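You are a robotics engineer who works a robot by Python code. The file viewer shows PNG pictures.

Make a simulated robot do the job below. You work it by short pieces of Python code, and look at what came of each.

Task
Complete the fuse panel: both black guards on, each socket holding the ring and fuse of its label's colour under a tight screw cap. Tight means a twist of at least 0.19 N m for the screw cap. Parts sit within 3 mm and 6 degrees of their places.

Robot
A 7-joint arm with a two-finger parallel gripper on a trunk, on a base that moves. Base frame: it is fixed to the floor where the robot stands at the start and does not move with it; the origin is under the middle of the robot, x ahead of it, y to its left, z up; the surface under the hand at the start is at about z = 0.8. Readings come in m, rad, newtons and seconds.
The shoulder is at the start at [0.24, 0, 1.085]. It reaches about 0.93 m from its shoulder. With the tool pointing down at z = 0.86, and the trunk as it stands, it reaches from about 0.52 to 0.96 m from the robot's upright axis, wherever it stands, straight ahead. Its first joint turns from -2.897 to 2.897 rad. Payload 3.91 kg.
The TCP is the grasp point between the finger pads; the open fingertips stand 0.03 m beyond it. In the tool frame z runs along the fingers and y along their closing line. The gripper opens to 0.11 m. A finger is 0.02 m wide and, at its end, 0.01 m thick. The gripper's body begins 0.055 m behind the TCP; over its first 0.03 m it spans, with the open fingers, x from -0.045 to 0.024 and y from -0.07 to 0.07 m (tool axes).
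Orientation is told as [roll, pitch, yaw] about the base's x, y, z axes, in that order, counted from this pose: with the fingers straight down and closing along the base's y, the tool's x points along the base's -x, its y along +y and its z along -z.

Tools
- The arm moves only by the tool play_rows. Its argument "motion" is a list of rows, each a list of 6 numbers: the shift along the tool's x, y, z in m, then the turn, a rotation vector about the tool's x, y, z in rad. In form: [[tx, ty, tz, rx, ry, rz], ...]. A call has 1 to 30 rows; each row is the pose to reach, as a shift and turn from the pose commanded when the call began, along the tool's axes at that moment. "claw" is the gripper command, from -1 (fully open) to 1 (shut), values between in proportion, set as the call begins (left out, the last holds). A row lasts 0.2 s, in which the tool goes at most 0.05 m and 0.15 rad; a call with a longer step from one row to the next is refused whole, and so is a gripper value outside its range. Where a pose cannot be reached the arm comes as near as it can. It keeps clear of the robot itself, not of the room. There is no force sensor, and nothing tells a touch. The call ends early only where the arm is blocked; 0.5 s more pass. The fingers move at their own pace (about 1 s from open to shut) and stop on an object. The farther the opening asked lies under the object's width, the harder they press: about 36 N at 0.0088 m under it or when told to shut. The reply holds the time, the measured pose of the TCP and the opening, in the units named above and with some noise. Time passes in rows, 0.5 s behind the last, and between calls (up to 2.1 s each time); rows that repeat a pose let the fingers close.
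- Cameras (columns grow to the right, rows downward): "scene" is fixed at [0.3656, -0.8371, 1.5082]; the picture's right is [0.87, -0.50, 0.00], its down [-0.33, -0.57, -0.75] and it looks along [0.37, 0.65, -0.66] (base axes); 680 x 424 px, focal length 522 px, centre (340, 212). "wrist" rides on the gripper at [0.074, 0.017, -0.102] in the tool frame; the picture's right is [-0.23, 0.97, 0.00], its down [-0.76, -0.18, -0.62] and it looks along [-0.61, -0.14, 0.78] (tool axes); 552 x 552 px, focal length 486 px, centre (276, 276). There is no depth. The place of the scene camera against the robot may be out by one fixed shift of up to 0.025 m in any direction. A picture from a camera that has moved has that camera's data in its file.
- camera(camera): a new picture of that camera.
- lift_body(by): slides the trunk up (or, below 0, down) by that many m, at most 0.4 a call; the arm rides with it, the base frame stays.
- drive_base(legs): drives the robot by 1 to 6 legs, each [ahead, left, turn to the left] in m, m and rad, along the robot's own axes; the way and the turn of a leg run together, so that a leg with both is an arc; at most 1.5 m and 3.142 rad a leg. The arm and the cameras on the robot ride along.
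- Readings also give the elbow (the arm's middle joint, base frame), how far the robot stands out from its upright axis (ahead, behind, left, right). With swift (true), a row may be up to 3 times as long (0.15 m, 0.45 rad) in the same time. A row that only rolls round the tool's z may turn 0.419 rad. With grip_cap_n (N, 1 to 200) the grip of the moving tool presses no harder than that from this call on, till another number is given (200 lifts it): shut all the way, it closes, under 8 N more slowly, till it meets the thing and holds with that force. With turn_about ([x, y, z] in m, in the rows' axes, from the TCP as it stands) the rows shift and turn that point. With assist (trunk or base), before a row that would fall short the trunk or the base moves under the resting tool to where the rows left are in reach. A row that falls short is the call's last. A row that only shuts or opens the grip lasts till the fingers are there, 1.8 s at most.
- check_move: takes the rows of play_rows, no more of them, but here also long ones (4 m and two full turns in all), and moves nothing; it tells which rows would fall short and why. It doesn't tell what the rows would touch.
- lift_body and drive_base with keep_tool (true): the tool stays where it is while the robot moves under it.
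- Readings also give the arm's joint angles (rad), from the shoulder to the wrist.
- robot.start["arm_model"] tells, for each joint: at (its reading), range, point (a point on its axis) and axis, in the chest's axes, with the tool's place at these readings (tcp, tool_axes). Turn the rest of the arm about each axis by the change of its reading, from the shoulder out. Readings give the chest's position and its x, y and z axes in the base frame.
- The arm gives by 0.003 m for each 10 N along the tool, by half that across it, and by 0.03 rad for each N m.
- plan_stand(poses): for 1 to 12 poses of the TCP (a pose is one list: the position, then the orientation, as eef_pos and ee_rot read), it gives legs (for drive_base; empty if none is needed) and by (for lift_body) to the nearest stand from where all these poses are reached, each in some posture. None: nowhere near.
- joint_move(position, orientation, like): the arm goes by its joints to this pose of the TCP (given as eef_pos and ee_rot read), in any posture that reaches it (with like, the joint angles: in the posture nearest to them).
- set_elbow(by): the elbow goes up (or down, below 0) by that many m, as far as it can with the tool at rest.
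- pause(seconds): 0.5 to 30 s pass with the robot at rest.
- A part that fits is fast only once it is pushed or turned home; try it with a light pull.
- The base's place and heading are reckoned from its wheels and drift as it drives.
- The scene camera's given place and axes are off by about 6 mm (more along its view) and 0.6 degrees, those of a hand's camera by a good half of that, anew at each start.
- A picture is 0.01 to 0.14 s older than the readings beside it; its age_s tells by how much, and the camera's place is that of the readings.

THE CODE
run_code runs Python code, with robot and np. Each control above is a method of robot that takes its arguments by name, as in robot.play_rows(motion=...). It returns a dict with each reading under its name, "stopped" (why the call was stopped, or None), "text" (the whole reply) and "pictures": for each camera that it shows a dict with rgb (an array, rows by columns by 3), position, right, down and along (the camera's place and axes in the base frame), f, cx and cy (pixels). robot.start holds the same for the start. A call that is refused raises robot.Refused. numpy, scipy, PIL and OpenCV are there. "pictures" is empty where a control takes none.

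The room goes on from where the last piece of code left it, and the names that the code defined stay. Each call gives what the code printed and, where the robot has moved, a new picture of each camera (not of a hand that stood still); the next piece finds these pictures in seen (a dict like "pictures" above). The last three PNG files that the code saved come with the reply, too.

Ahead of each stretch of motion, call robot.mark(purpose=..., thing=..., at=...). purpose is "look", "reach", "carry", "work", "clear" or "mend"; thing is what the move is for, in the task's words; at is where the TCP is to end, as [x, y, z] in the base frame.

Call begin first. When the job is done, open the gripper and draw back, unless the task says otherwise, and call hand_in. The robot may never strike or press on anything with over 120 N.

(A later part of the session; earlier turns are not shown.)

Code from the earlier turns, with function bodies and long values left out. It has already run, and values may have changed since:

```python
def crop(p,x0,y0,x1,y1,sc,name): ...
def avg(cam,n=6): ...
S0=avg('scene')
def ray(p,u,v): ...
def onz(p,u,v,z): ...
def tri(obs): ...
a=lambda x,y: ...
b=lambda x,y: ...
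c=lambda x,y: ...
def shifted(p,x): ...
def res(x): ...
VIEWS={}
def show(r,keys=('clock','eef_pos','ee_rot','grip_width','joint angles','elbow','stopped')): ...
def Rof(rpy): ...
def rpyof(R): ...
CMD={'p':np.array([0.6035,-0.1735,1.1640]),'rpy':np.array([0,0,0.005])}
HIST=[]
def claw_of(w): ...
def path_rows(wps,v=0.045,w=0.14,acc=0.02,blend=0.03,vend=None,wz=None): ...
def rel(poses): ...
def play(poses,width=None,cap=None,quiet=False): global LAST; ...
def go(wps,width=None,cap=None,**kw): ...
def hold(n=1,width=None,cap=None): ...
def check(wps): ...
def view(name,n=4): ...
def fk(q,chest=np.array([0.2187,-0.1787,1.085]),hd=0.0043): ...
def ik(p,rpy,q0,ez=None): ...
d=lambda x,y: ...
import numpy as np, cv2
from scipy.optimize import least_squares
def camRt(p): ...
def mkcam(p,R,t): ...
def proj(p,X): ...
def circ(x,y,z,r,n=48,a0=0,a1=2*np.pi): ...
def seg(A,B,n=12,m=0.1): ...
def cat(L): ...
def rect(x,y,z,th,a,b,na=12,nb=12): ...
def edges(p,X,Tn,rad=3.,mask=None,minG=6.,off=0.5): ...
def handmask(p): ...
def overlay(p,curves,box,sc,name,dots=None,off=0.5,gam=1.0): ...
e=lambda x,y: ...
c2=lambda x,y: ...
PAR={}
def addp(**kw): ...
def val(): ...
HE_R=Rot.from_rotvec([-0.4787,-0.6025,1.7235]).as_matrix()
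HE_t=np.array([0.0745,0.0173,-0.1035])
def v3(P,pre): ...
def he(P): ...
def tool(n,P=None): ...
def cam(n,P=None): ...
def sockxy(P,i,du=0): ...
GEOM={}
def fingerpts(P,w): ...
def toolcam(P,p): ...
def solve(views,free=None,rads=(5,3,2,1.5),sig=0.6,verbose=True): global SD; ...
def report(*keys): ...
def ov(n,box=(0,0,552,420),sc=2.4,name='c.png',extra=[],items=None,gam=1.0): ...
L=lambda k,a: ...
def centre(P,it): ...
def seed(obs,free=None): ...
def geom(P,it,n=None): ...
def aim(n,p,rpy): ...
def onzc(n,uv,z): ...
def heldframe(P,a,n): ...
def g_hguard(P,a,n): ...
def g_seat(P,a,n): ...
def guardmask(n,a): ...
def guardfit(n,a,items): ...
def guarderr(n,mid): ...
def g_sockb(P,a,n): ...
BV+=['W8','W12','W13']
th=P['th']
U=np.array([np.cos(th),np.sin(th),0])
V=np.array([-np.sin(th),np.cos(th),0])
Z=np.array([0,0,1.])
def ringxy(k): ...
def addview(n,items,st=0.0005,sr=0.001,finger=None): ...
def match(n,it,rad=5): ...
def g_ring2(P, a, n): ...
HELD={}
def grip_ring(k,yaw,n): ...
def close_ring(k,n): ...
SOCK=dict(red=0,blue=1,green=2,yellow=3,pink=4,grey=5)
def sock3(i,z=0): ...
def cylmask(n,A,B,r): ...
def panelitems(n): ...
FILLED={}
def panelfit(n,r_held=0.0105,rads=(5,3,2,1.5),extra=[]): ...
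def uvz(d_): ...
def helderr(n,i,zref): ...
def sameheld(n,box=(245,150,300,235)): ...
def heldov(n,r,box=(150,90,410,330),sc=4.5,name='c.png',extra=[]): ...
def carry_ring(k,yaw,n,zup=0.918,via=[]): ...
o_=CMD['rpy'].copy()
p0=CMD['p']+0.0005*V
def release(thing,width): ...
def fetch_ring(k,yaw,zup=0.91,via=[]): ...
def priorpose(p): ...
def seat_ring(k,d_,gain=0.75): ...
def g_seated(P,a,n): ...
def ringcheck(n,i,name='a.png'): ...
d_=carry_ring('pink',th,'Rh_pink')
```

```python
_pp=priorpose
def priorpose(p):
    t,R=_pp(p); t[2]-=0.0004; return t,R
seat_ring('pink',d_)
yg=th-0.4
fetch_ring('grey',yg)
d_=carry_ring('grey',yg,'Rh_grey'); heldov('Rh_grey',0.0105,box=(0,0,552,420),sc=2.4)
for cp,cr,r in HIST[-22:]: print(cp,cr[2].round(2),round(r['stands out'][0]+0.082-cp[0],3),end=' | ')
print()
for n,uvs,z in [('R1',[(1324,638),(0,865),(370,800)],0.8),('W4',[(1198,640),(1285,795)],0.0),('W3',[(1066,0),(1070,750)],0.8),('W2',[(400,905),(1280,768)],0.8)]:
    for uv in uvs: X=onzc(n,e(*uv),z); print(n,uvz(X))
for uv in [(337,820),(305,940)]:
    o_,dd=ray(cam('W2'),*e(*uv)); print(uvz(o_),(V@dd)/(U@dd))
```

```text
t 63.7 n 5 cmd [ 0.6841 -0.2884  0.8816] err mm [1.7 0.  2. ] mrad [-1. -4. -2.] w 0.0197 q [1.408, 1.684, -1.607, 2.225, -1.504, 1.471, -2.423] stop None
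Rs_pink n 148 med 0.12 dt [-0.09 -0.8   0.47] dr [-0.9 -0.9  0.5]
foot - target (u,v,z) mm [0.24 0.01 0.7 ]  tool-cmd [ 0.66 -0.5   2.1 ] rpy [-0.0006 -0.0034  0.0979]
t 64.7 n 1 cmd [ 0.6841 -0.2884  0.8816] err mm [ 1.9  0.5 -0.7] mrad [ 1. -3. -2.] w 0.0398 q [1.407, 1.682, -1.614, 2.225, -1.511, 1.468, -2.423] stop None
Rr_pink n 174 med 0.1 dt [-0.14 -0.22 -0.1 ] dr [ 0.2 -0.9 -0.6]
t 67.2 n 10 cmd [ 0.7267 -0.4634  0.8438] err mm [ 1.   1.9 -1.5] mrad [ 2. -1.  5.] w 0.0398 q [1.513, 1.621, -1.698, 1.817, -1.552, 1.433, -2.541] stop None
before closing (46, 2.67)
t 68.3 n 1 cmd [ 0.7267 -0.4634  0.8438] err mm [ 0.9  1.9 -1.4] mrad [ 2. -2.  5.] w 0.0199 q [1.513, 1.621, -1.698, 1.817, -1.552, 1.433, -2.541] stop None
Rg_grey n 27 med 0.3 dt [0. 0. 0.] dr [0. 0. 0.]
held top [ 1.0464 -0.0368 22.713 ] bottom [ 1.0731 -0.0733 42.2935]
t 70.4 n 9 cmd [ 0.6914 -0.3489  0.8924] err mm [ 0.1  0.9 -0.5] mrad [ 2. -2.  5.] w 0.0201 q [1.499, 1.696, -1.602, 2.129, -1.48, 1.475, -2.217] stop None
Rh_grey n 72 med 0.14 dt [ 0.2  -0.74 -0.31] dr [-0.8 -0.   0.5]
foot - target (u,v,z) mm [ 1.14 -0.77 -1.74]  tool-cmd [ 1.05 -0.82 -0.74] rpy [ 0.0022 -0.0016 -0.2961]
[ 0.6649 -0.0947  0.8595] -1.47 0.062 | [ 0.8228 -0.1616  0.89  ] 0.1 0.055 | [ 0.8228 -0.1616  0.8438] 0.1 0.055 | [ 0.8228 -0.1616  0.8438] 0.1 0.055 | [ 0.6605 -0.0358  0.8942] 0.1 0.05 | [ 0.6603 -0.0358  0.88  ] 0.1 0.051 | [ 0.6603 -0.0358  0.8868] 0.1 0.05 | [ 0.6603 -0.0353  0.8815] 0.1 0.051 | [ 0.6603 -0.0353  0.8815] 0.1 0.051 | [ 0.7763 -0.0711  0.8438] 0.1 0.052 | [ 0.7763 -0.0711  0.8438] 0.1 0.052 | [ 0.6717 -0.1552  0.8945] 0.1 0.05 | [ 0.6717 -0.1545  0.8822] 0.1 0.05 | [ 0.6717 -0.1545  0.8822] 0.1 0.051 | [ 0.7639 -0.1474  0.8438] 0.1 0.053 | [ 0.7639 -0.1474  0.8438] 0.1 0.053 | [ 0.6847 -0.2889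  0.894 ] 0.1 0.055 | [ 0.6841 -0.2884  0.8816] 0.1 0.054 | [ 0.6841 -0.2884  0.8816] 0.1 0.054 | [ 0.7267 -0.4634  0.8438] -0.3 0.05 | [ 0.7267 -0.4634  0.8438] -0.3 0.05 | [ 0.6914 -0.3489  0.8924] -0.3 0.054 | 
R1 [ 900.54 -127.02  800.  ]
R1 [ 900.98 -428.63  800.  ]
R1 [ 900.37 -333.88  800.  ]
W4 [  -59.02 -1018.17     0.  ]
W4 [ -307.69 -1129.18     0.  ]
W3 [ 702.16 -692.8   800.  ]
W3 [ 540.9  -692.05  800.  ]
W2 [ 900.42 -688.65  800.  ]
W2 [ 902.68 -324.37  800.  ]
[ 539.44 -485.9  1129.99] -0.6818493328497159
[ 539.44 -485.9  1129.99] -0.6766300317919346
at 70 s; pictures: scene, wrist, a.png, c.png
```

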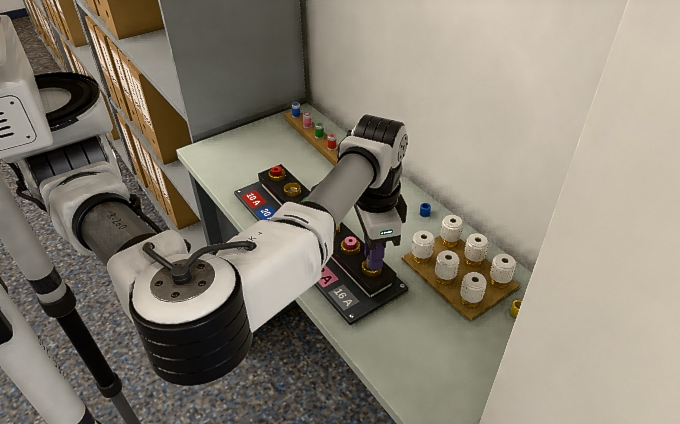

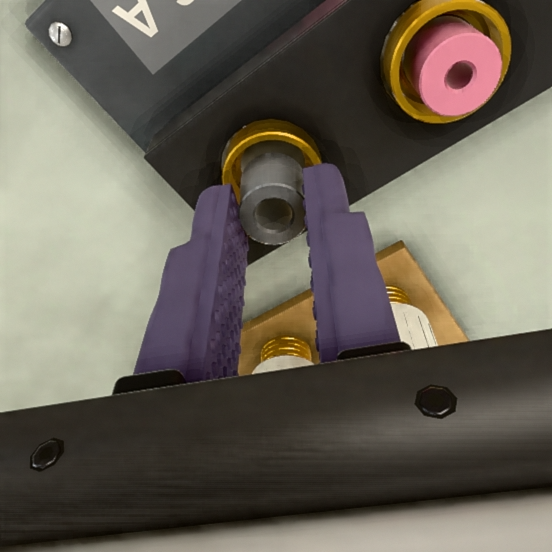

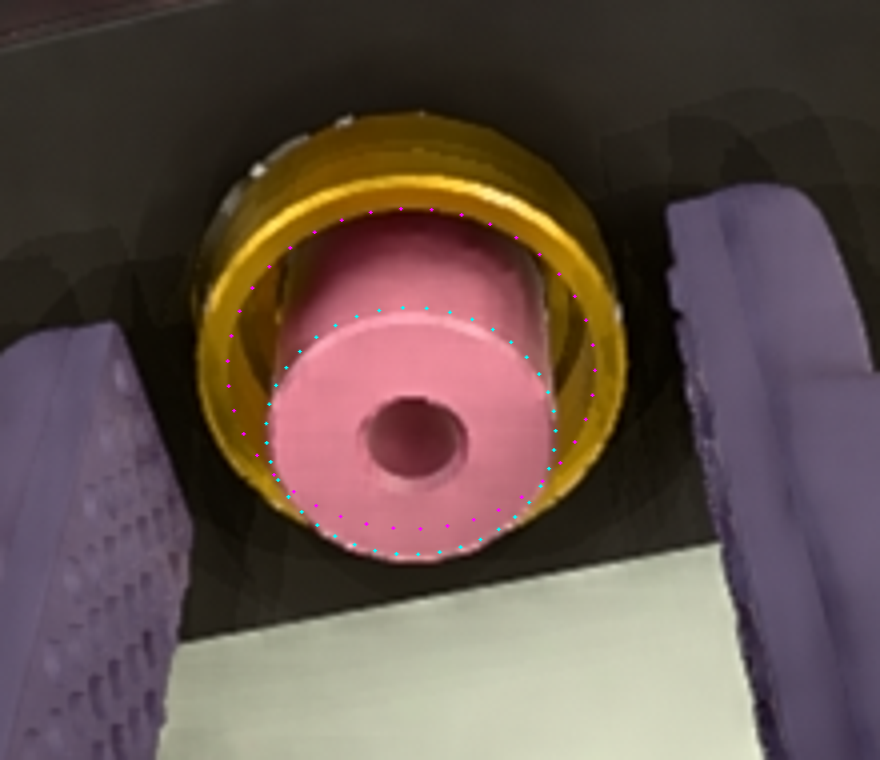

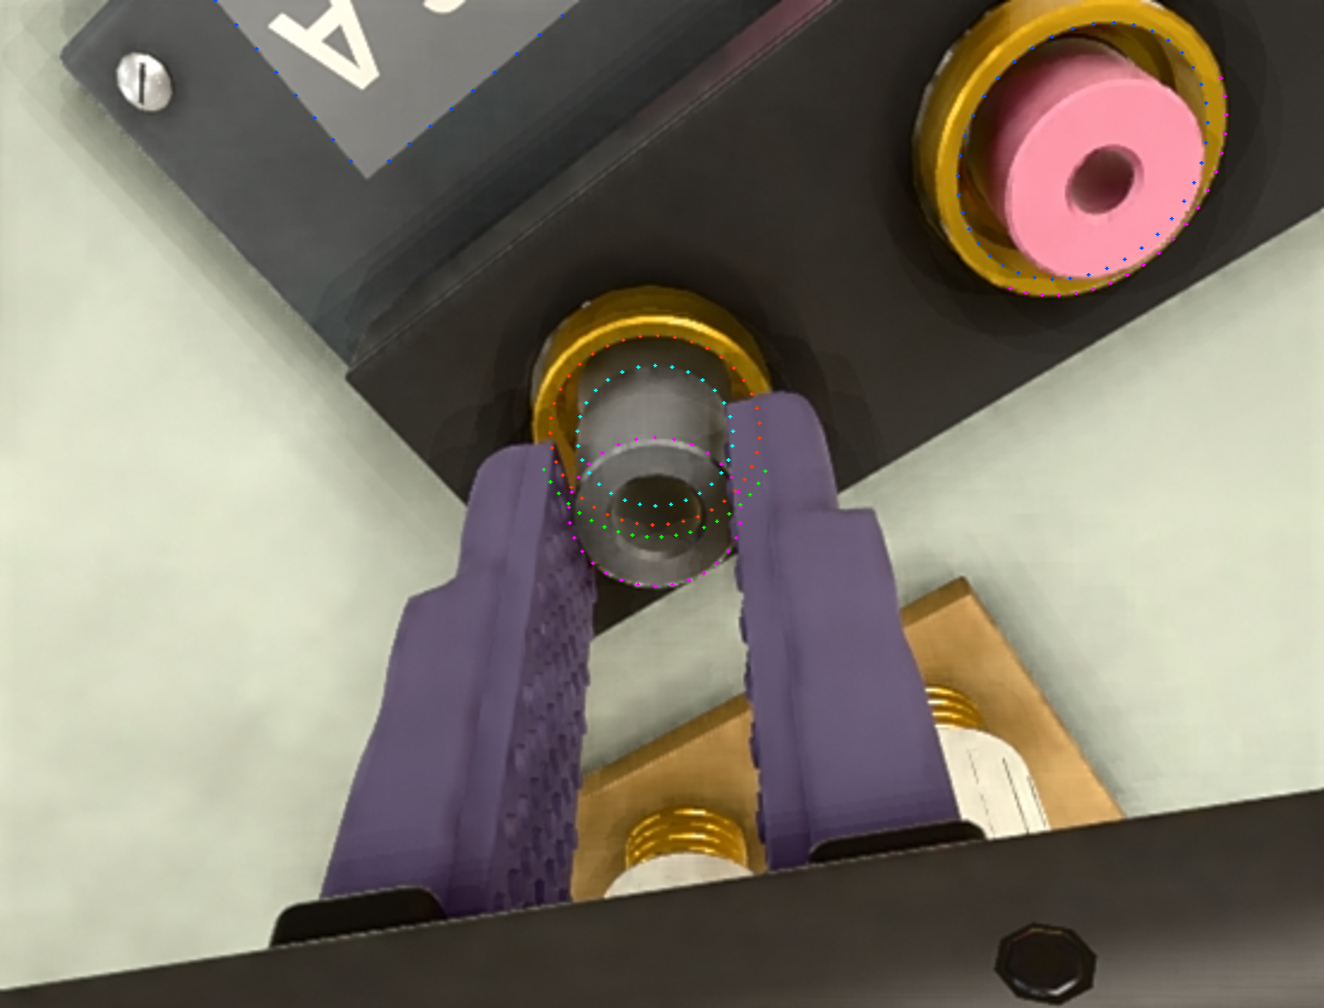

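```python
seat_ring('grey',d_)
yy=th-0.75
gp=ringxy('yellow')+0.8438*Z
rr=robot.check_move(motion=rel([np.r_[CMD['p'][:2],0.92,CMD['rpy']],np.r_[gp[:2],0.92,0,0,yy],np.r_[gp,0,0,yy]])); print(rr['text'])
assert 'every row' in rr['text']
fetch_ring('yellow',yy,zup=0.922)
ov('Rg_yellow',name='b.png',sc=2)
d_=carry_ring('yellow',yy,'Rh_yellow',zup=0.93); heldov('Rh_yellow',0.0105,box=(0,0,552,420),sc=2.4)
```

```text
t 71.5 n 5 cmd [ 0.6905 -0.3484  0.8801] err mm [ 0.5 -0.1  3.5] mrad [ 2. -3.  3.] w 0.0201 q [1.499, 1.686, -1.623, 2.135, -1.501, 1.463, -2.211] stop None
Rs_grey n 57 med 0.08 dt [ 0.24 -0.44 -0.53] dr [-0.5 -0.2  0.5]
foot - target (u,v,z) mm [-0.22  0.16  0.99]  tool-cmd [ 0.55 -0.43  2.39] rpy [ 0.0013 -0.0018 -0.2965]
t 72.5 n 1 cmd [ 0.6905 -0.3484  0.8801] err mm [-0.4  0.9 -0.1] mrad [ 3. -1.  3.] w 0.0398 q [1.499, 1.682, -1.628, 2.138, -1.508, 1.459, -2.208] stop None
Rr_grey n 91 med 0.15 dt [ 0.18 -0.96 -1.03] dr [-0.3  0.  -0.5]
every row is in reach
t 75.2 n 12 cmd [ 0.8661 -0.5193  0.8438] err mm [ 0.4  1.1 -0.8] mrad [-0. -4.  3.] w 0.0398 q [1.122, 1.587, -1.696, 1.131, -1.503, 1.463, -2.482] stop None
before closing (46, 1.7)
t 76.7 n 1 cmd [ 0.8661 -0.5193  0.8438] err mm [ 0.5  1.1 -1. ] mrad [-2. -2.  3.] w 0.02 q [1.122, 1.587, -1.696, 1.131, -1.503, 1.463, -2.482] stop None
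Rg_yellow n 30 med 0.29 dt [0. 0. 0.] dr [0. 0. 0.]
held top [ 0.6844  0.0559 23.5815] bottom [ 0.7132  0.0468 43.162 ]
t 80.2 n 15 cmd [ 0.679  -0.2296  0.8933] err mm [-0.3  1.2 -0.9] mrad [-2. -2.  3.] w 0.02 q [1.285, 1.737, -1.613, 2.285, -1.473, 1.431, -1.497] stop None
Rh_yellow n 130 med 0.15 dt [ 0.73 -0.18 -0.11] dr [ 0.1 -0.7  0.4]
foot - target (u,v,z) mm [ 0.33  0.57 -1.89]  tool-cmd [ 0.27  0.62 -0.89] rpy [ 0.0001 -0.0017 -0.6503]
at 80 s; pictures: scene, wrist, a.png, b.png, c.png
```

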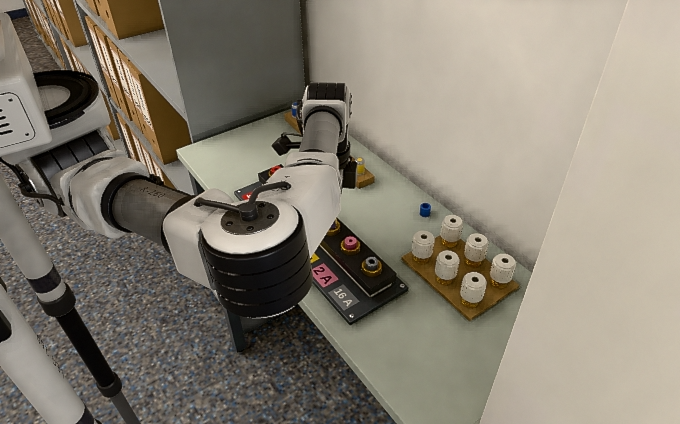

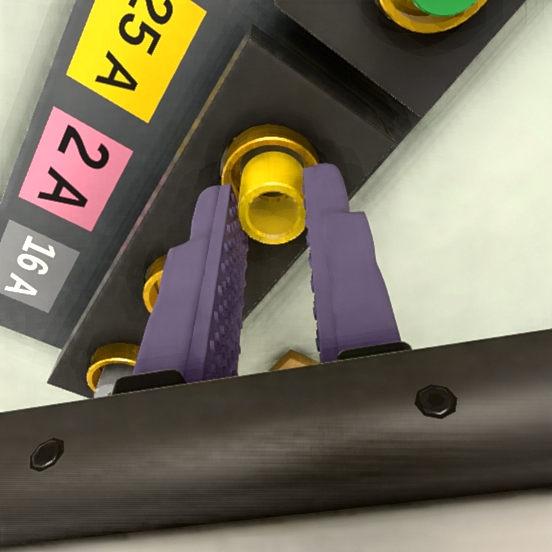

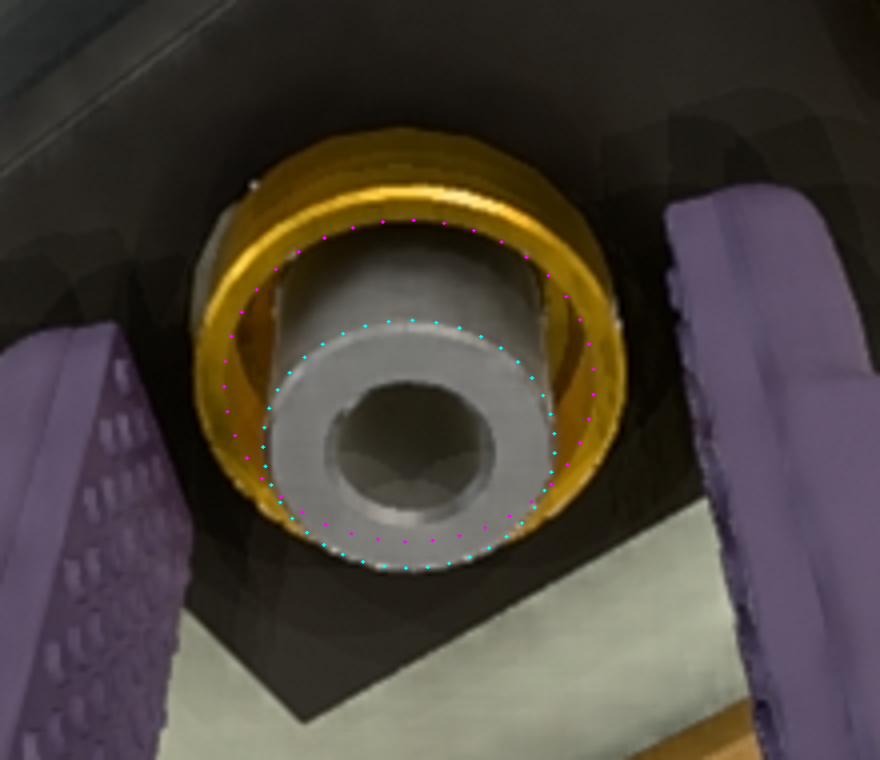

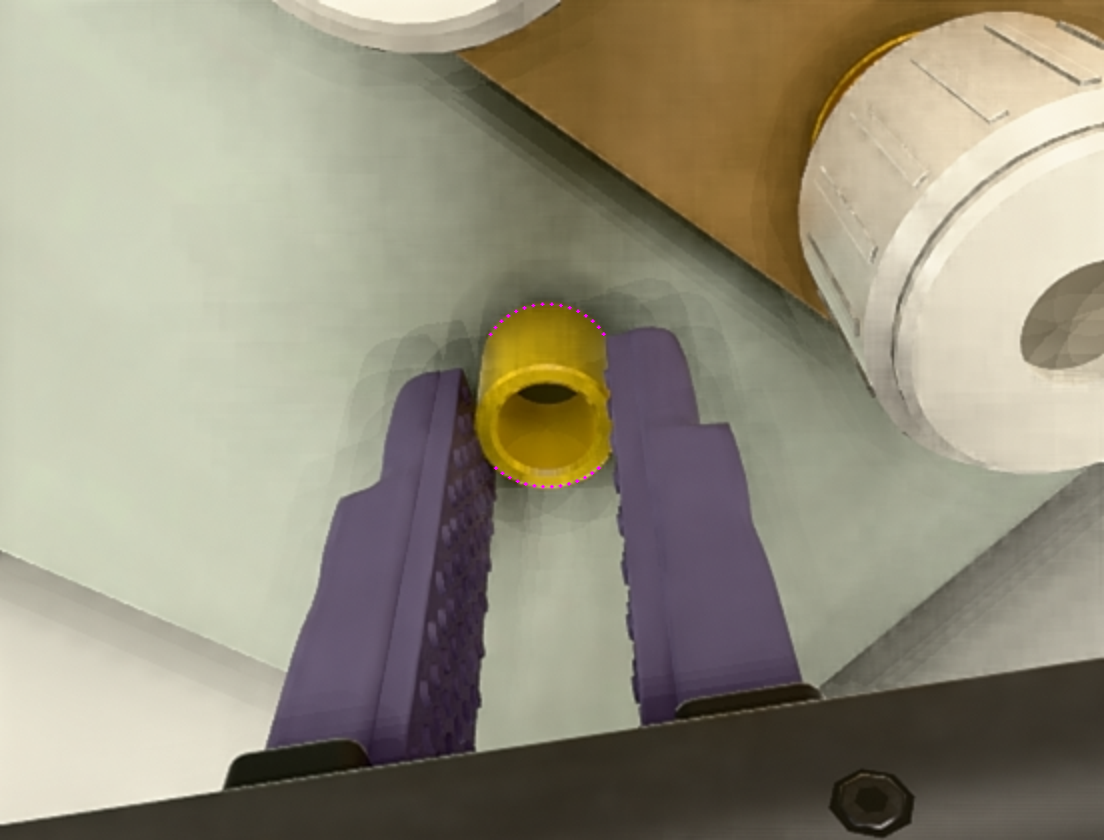

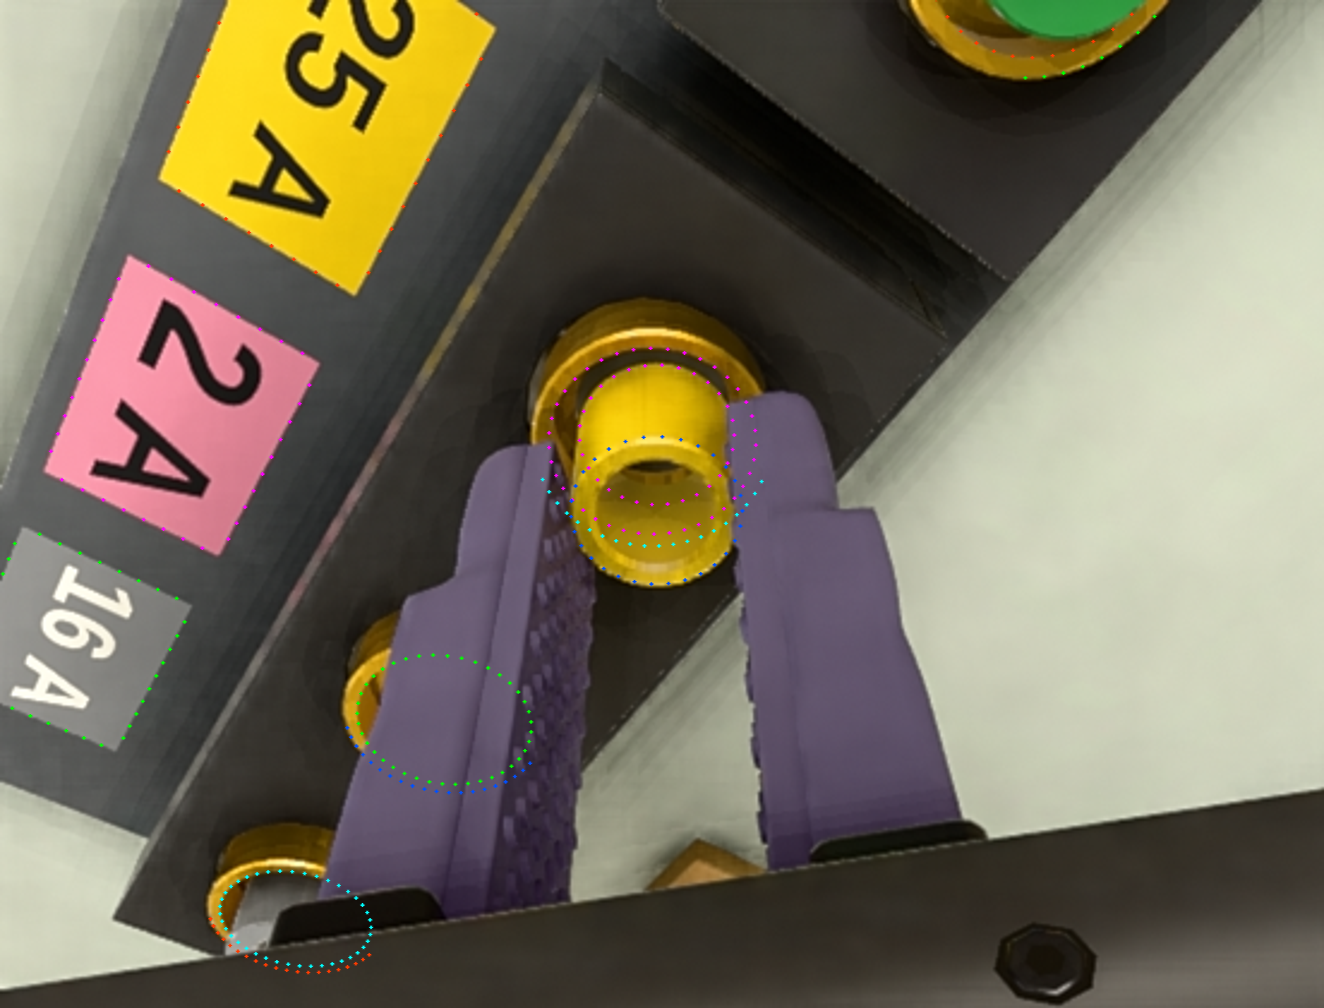

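```python
seat_ring('yellow',d_)
ob=[0,-0.13,th-0.03]
gp=ringxy('blue')+0.8195*Z-Rof(ob)@[0,0,0.0245]
rr=robot.check_move(motion=rel([np.r_[CMD['p'][:2],0.92,CMD['rpy']],np.r_[gp[:2],0.92,ob],np.r_[gp,ob]])); print(rr['text'])
assert 'every row' in rr['text']
robot.mark(purpose='reach',thing='blue ring',at=gp.tolist())
go([(np.r_[CMD['p'][:2],0.915],CMD['rpy']),(np.r_[gp[:2]-0.004*U[:2],0.915],ob),(gp,ob)],v=0.04,w=0.148,acc=0.013,blend=[0.018,0.025],vend=0.003)
print(LAST['stands out'])
close_ring('blue','Rg_blue'); ov('Rg_blue',name='b.png',sc=2)
P=val(); tp=sock3(1,P['zc']-0.001)-Rof(ob)@HELD['bot']
robot.mark(purpose='carry',thing='blue ring',at=tp.tolist())
go([(np.r_[CMD['p'][:2]-0.003*U[:2],0.925],ob),(np.r_[tp[:2],0.927],ob),(tp,ob)],v=0.04,w=0.148,acc=0.012,blend=[0.03,0.02],vend=0.003)
n='Rh_blue'; view(n); panelfit(n); d_=helderr(n,1,P['zc']); heldov(n,0.0105,box=(0,0,552,420),sc=2.4)
```

```text
t 81.3 n 5 cmd [ 0.6788 -0.23    0.881 ] err mm [0.3 0.8 1.7] mrad [ 1. -2.  3.] w 0.02 q [1.283, 1.724, -1.637, 2.283, -1.497, 1.419, -1.499] stop None
Rs_yellow n 105 med 0.11 dt [ 0.03 -0.83 -0.13] dr [-0.4 -0.2 -0.2]
foot - target (u,v,z) mm [-0.01 -0.52  0.32]  tool-cmd [ 0.17 -0.14  1.72] rpy [ 0.0018 -0.0002 -0.6492]
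t 82.1 n 1 cmd [ 0.6788 -0.23    0.881 ] err mm [1.7 0.7 0. ] mrad [-1. -1.  3.] w 0.0402 q [1.283, 1.723, -1.642, 2.279, -1.501, 1.417, -1.501] stop None
Rr_yellow n 139 med 0.17 dt [-0.15 -0.08 -0.37] dr [-0.3  0.3  1.1]
every row is in reach
t 84.6 n 11 cmd [ 0.8793 -0.2462  0.8438] err mm [-0.3 -0.8 -1.3] mrad [-0.  4. -2.] w 0.0402 q [0.951, 1.604, -1.702, 1.644, -1.621, 1.335, -2.501] stop None
[0.839, 0.34, 0.34, 0.343]
before closing (46, 1.65)
t 86.0 n 1 cmd [ 0.8793 -0.2462  0.8438] err mm [-0.3 -0.8 -1.2] mrad [-0.  4. -2.] w 0.0199 q [0.951, 1.604, -1.702, 1.646, -1.621, 1.335, -2.501] stop None
Rg_blue n 29 med 0.14 dt [0. 0. 0.] dr [0. 0. 0.]
held top [ 0.9426  0.1236 23.5331] bottom [ 3.3928  0.0809 42.9597]
t 89.1 n 13 cmd [ 0.663  -0.096   0.8932] err mm [-0.3 -0.4 -1. ] mrad [ 0. -0. -3.] w 0.02 q [0.958, 1.758, -1.604, 2.396, -1.597, 1.386, -1.756] stop None
Rh_blue n 93 med 0.14 dt [-0.16 -0.36  0.34] dr [ 0.2 -0.2 -0.4]
foot - target (u,v,z) mm [-0.03 -1.39 -1.79]  tool-cmd [-0.07 -1.37 -0.79] rpy [-0.0002 -0.1308  0.0671]
at 89 s; pictures: scene, wrist, a.png, b.png, c.png
```

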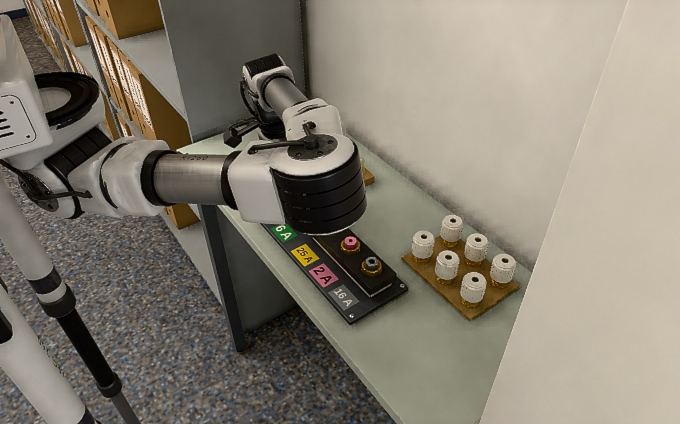

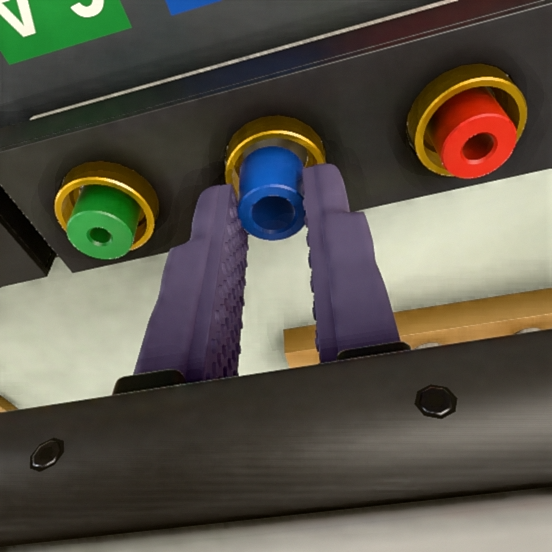

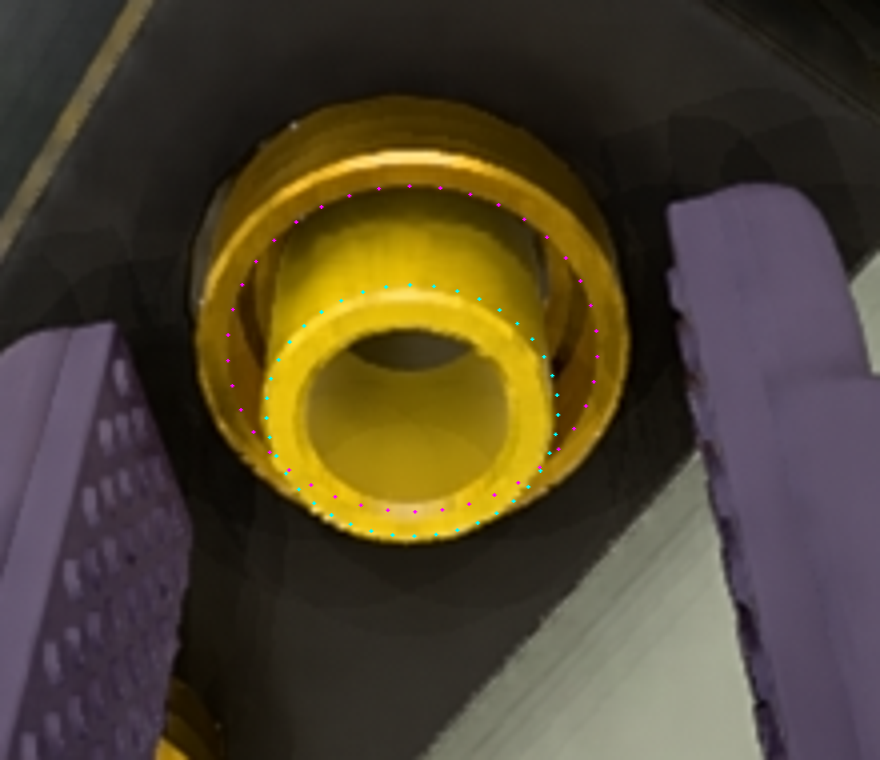

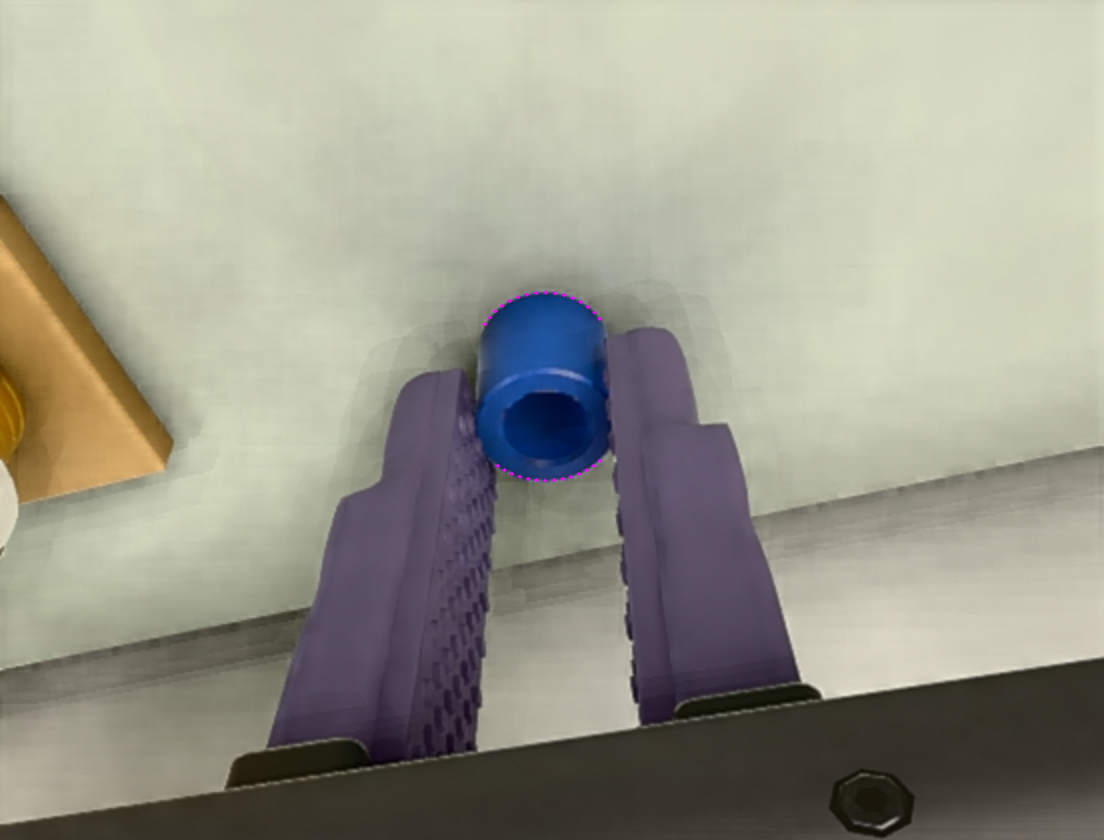

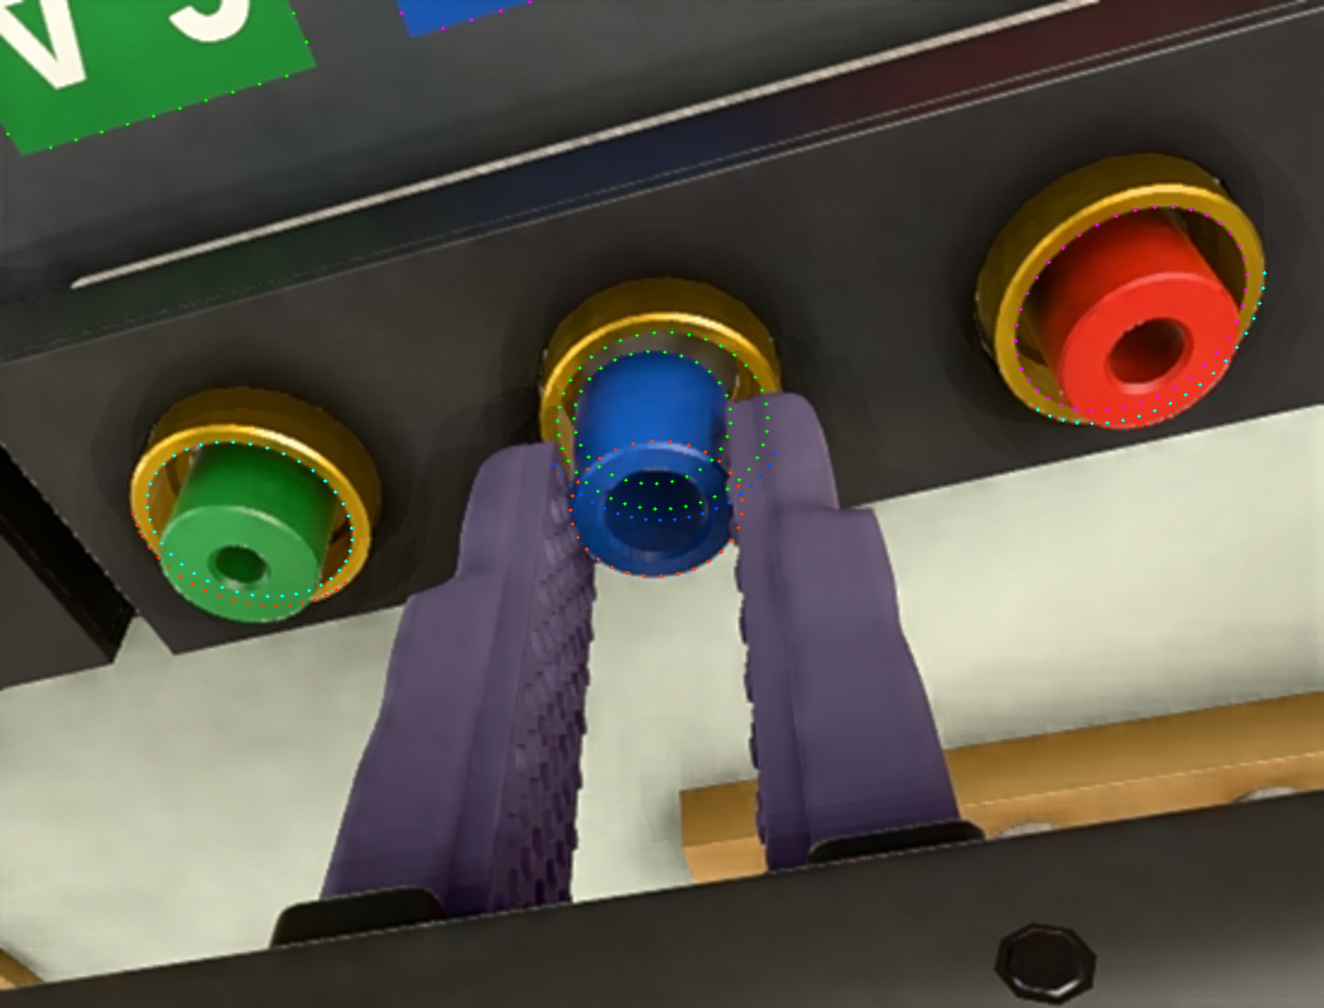

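```python
seat_ring('blue',d_,gain=0.7)
P=val()
def g_seated(P,a,n):
    x,y=P['sx'+a],P['sy'+a]; c=VIEWS[n]['position']; b=np.arctan2(y-c[1],x-c[0])
    return cat([circ(x,y,P['zs'],P['Rr'],30,b-1.5,b+1.5),circ(x,y,P['zs'],P['Rr2'],14,b+np.pi-1.2,b+np.pi+1.2)])
GEOM['seated']=g_seated
addp(zs=(0.860,0.003),Rr2=(0.0102,0.001))
for i in range(6): x,y=sockxy(P,i); addp(**{'sx%d'%i:(x,0.001),'sy%d'%i:(y,0.001)})
SV={'Rr_green':[2],'Rr_pink':[4],'Rh_grey':[4],'Rr_grey':[4,5],'Rr_yellow':[3],'Rh_blue':[0,2],'Rr_blue':[0,1,2]}
src=open('lib2.py').read().replace("if it[0]=='h' or","if it[0]=='h' or it.startswith(('seated','fz')) or")
i0=src.index('def solve'); i1=src.index('def report'); open('lib2.py','w').write(src); exec(src[i0:i1])
for n,l in SV.items(): VIEWS[n]['items']=VIEWS[n]['items']+L('seated',l)
solve(list(SV),free=lambda k:k[:2] in('sx','sy','zs') or k=='Rr2' or k.startswith('R') and k[-2] in'tr' and '_' in k,rads=(3,2,1.5))
report('zs','Rr2','zc'); P=val()
for i in range(6): print(i,uvz(np.r_[P['sx%d'%i],P['sy%d'%i],0]-sock3(i)),round(SD['sx%d'%i]*1e3,2))
ov('Rr_blue',name='c.png')
crop(VIEWS['R1'],432,70,552,220,7,'b.png')
```

```text
t 90.2 n 5 cmd [ 0.6629 -0.095   0.8808] err mm [-1.1 -0.6  2.3] mrad [ 0. -2. -1.] w 0.02 q [0.948, 1.747, -1.634, 2.395, -1.625, 1.375, -1.745] stop None
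Rs_blue n 81 med 0.16 dt [ 0.32 -0.01  0.41] dr [-0.2 -1.1  1. ]
foot - target (u,v,z) mm [0.45 0.15 0.54]  tool-cmd [ 0.42 -0.8   2.02] rpy [-0.0002 -0.13    0.0672]
t 91.3 n 1 cmd [ 0.6629 -0.095   0.8808] err mm [ 2.  -0.7 -1. ] mrad [ 0. -2. -1.] w 0.0397 q [0.946, 1.745, -1.639, 2.395, -1.632, 1.372, -1.744] stop None
Rr_blue n 97 med 0.12 dt [-0.11 -0.46  0.29] dr [-0.2 -0.6 -0.2]
Rr_green n 217 med 0.11 dt [ 0.31 -0.45 -0.17] dr [-0.1 -0.2 -0.8]
Rr_pink n 218 med 0.13 dt [-0.17 -0.23 -0.1 ] dr [ 0.2 -1.2 -0.7]
Rh_grey n 116 med 0.17 dt [ 0.17 -0.76 -0.19] dr [-0.4 -0.1  0.2]
Rr_grey n 177 med 0.16 dt [ 0.16 -0.97 -0.96] dr [-0.  -0.1 -0.7]
Rr_yellow n 182 med 0.16 dt [-0.15 -0.08 -0.36] dr [-0.3  0.3  1.1]
Rh_blue n 180 med 0.13 dt [-0.15 -0.36  0.31] dr [ 0.3 -0.1 -0.4]
Rr_blue n 225 med 0.13 dt [-0.08 -0.46  0.28] dr [-0.2 -0.2 -0.2]
zs=859.66±0.10  Rr2=10.62±0.03  zc=851.12±0.00
0 [ 0.25 -0.34  0.  ] 0.09
1 [0.48 0.09 0.  ] 0.1
2 [0.54 0.   0.  ] 0.09
3 [-0.12 -0.48  0.  ] 0.08
4 [0.32 0.02 0.  ] 0.07
5 [ 0.09 -0.1   0.  ] 0.09
at 91 s; pictures: scene, wrist, a.png, c.png, b.png
```

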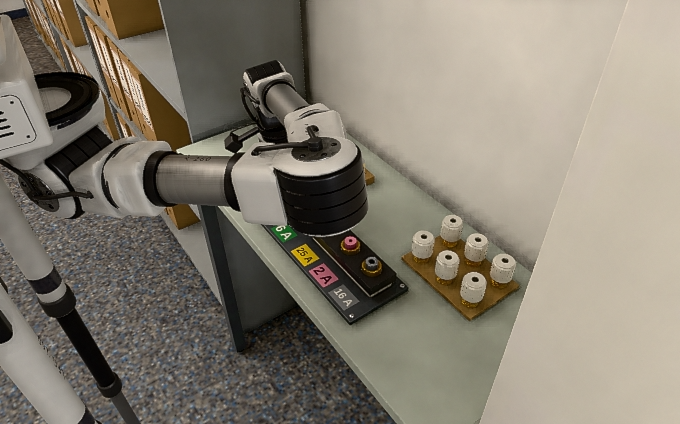

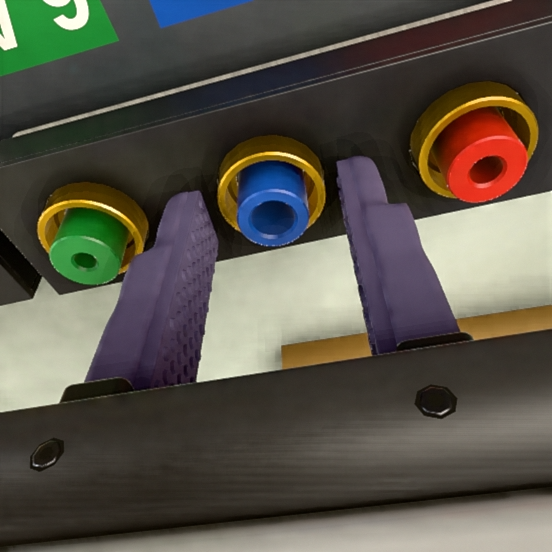

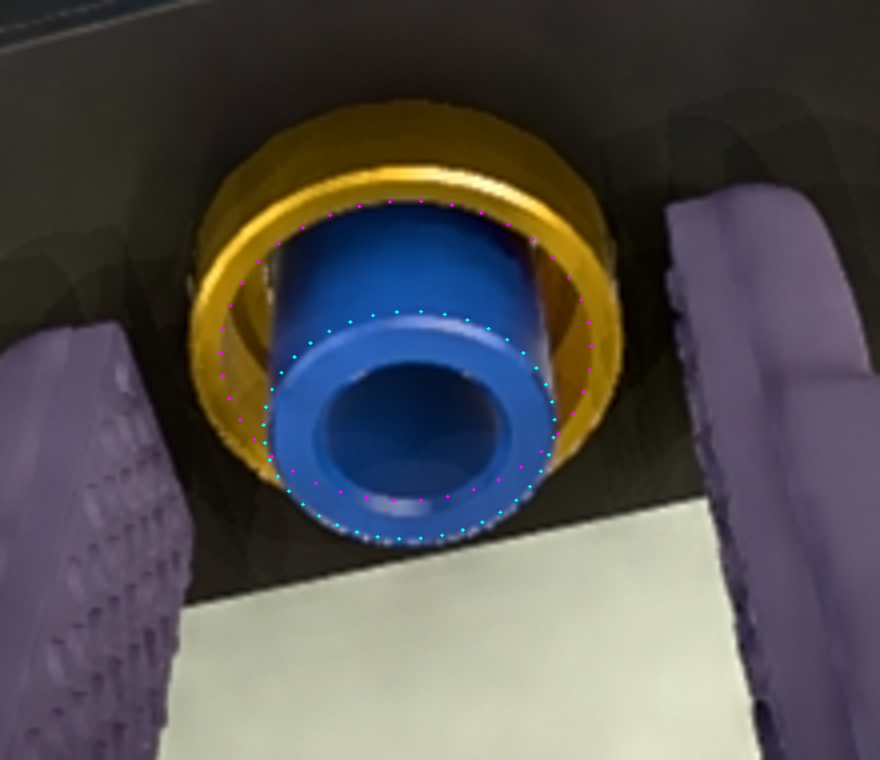

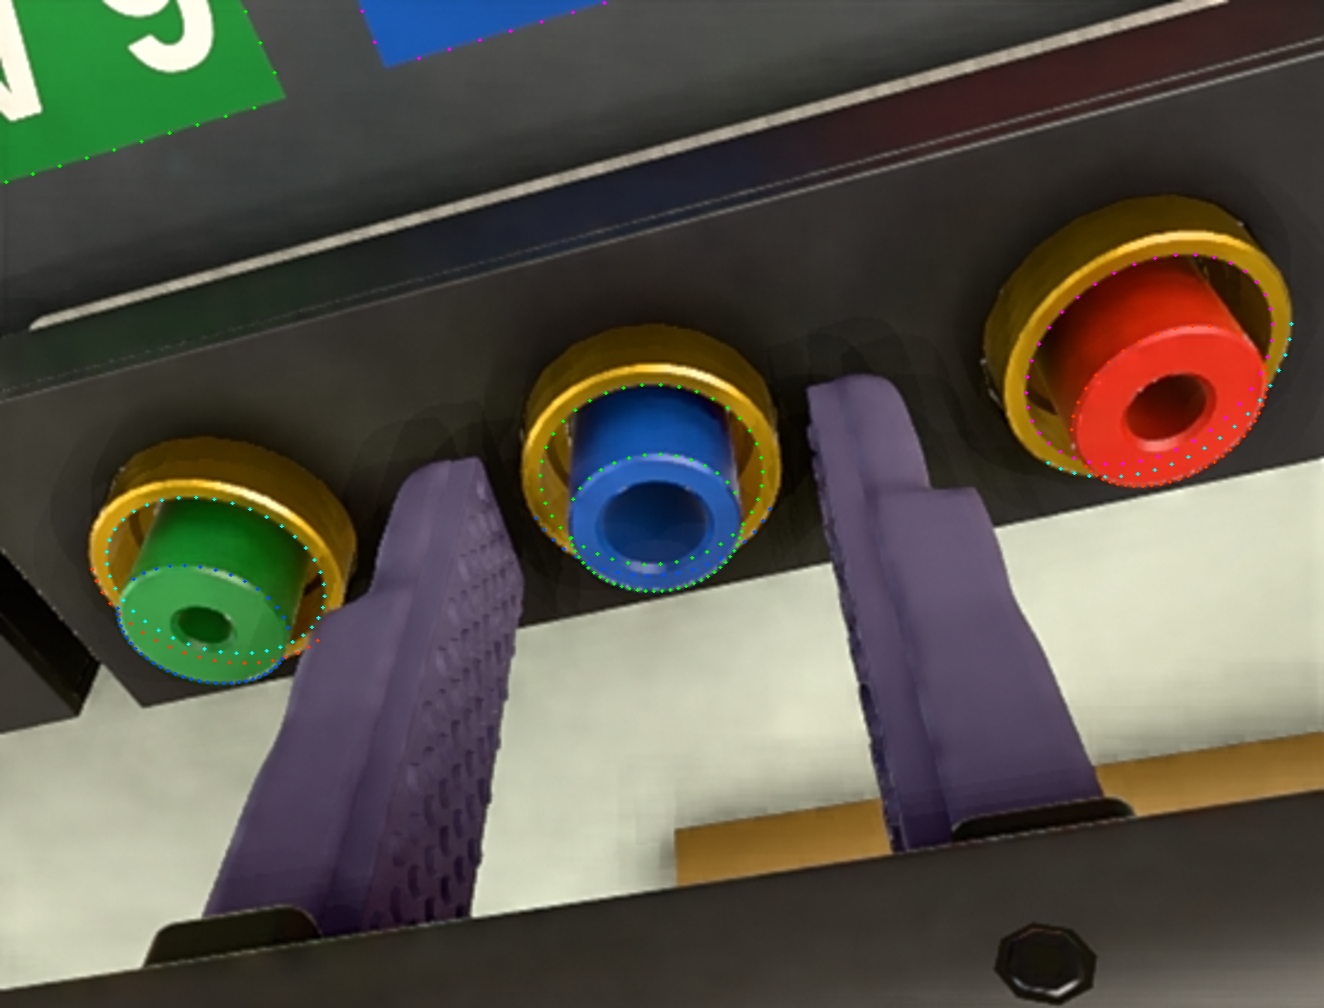

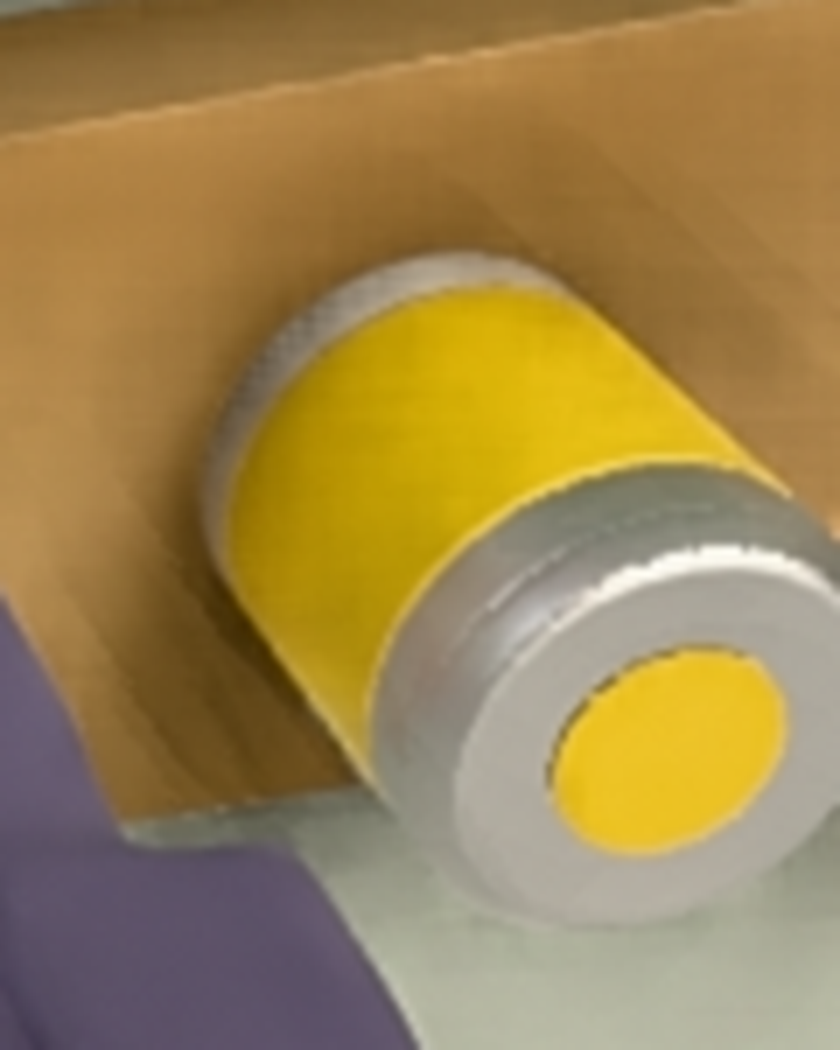

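```python
P=val()
a5=lambda x,y:(170+x/5,80+y/5); b5=lambda x,y:(300+x/4.5,190+y/4.5)
cor={'sock:0':a5(534,464),'sock:1':a5(610,541),'sock:2':a5(693,621),'sock:3':a5(805,728),'sock:4':a5(903,824),'sock:5':b5(322,339),'ring:green':a5(827,479),'ring:pink':a5(893,590),'ring:red':a5(1036,560),'ring:blue':b5(565,71),'ring:grey':b5(580,567),
'fuse:yellow':a5(949,399),'fuse:grey':a5(877,336),'fuse:red':a5(810,276),'fuse:green':a5(746,221),'fuse:pink':a5(685,168),'fuse:blue':a5(629,119),'gh:1,-1':a5(280,405),'gh:1,0':a5(378,345),'gh:1,1':a5(469,285),'gh:2,-1':b5(636,845),'gh:2,0':b5(767,746),'gh:2,1':b5(888,657),
**{'cap:%d'%i:b5(*uv) for i,uv in enumerate([(558,209),(668,302),(787,402),(688,137),(800,223),(923,317)])}}
XS=np.array([centre(P,k) for k in cor]); US=np.array(list(cor.values()))
o=least_squares(lambda x:np.r_[(proj(shifted(S0,x),XS)-US).ravel()/0.4,x[:3]/0.02,x[3:]/0.012],np.zeros(6),loss='soft_l1'); SX=o.x; SC=shifted(S0,SX); print(SX,np.abs(proj(SC,XS)-US).mean())
for nm,uv,z in [('tblFL',a5(33,352),.8),('tblBL',a5(682,113),.8),('shelf floor',(245.5,333),0),('shelf floor2',(297,306),0)]: print(nm,uvz(onz(SC,*uv,z)))
for uv in [(306,82),(306.3,98),(193.5,140),(172,40)]:
    o_,dd=ray(SC,*uv); print(uvz(o_),(V@dd)/(U@dd))
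for uv in [(1324,320),(1250,495),(1108,815)]: print(uvz(onzc('W9',e(*uv),0.8)))
crop(S0,150,0,330,360,3.3,'a.png')
def g_fz(P,a,n):
    x,y=P['fx_'+a],P['fy_'+a]; c=VIEWS[n]['position']; b=np.arctan2(y-c[1],x-c[0])+np.pi
    return cat([circ(x,y,P['zf'],P['Rdot'],24),circ(x,y,P['zf']-P['fb1'],P['Rf'],16,b-1.1,b+1.1),circ(x,y,P['zf']-P['fb2'],P['Rf'],16,b-1.1,b+1.1)]+
       [seg([x+P['Rf']*np.cos(b+s*1.45),y+P['Rf']*np.sin(b+s*1.45),P['zf']-P['fb1']],[x+P['Rf']*np.cos(b+s*1.45),y+P['Rf']*np.sin(b+s*1.45),P['zf']-P['fb2']],8) for s in(-1,1)])
GEOM['fz']=g_fz
addp(Rf=(0.011,0.002),fb1=(0.009,0.004),fb2=(0.030,0.004)); PAR['Rdot'][0]=0.005
addview('R1',['ring:red','fz:yellow']); 
solve(['R1'],free=lambda k:k[:3] in('R1t','R1r'),rads=(3,2))
ov('R1',box=(432,70,552,220),sc=7,name='b.png')
```

```text
[-0.0071 -0.0015 -0.0068 -0.0026  0.0162  0.0017] 0.1650227440290487
tblFL [537.12 172.14 800.  ]
tblBL [897.98 174.37 800.  ]
shelf floor [606.36 189.25   0.  ]
shelf floor2 [810.72 183.43   0.  ]
[ 273.57 -870.02 1501.39] 1.6654887521156778
[ 273.57 -870.02 1501.39] 1.6710619544880376
[ 273.57 -870.02 1501.39] 3.382358079739093
[ 273.57 -870.02 1501.39] 3.3291960205607296
[658.91 175.39 800.  ]
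[694.56 175.96 800.  ]
[784.69 175.75 800.  ]
R1 n 105 med 0.62 dt [-0.02 -0.41  0.58] dr [0.4 0.4 0.5]
at 91 s; pictures: a.png, b.png
```

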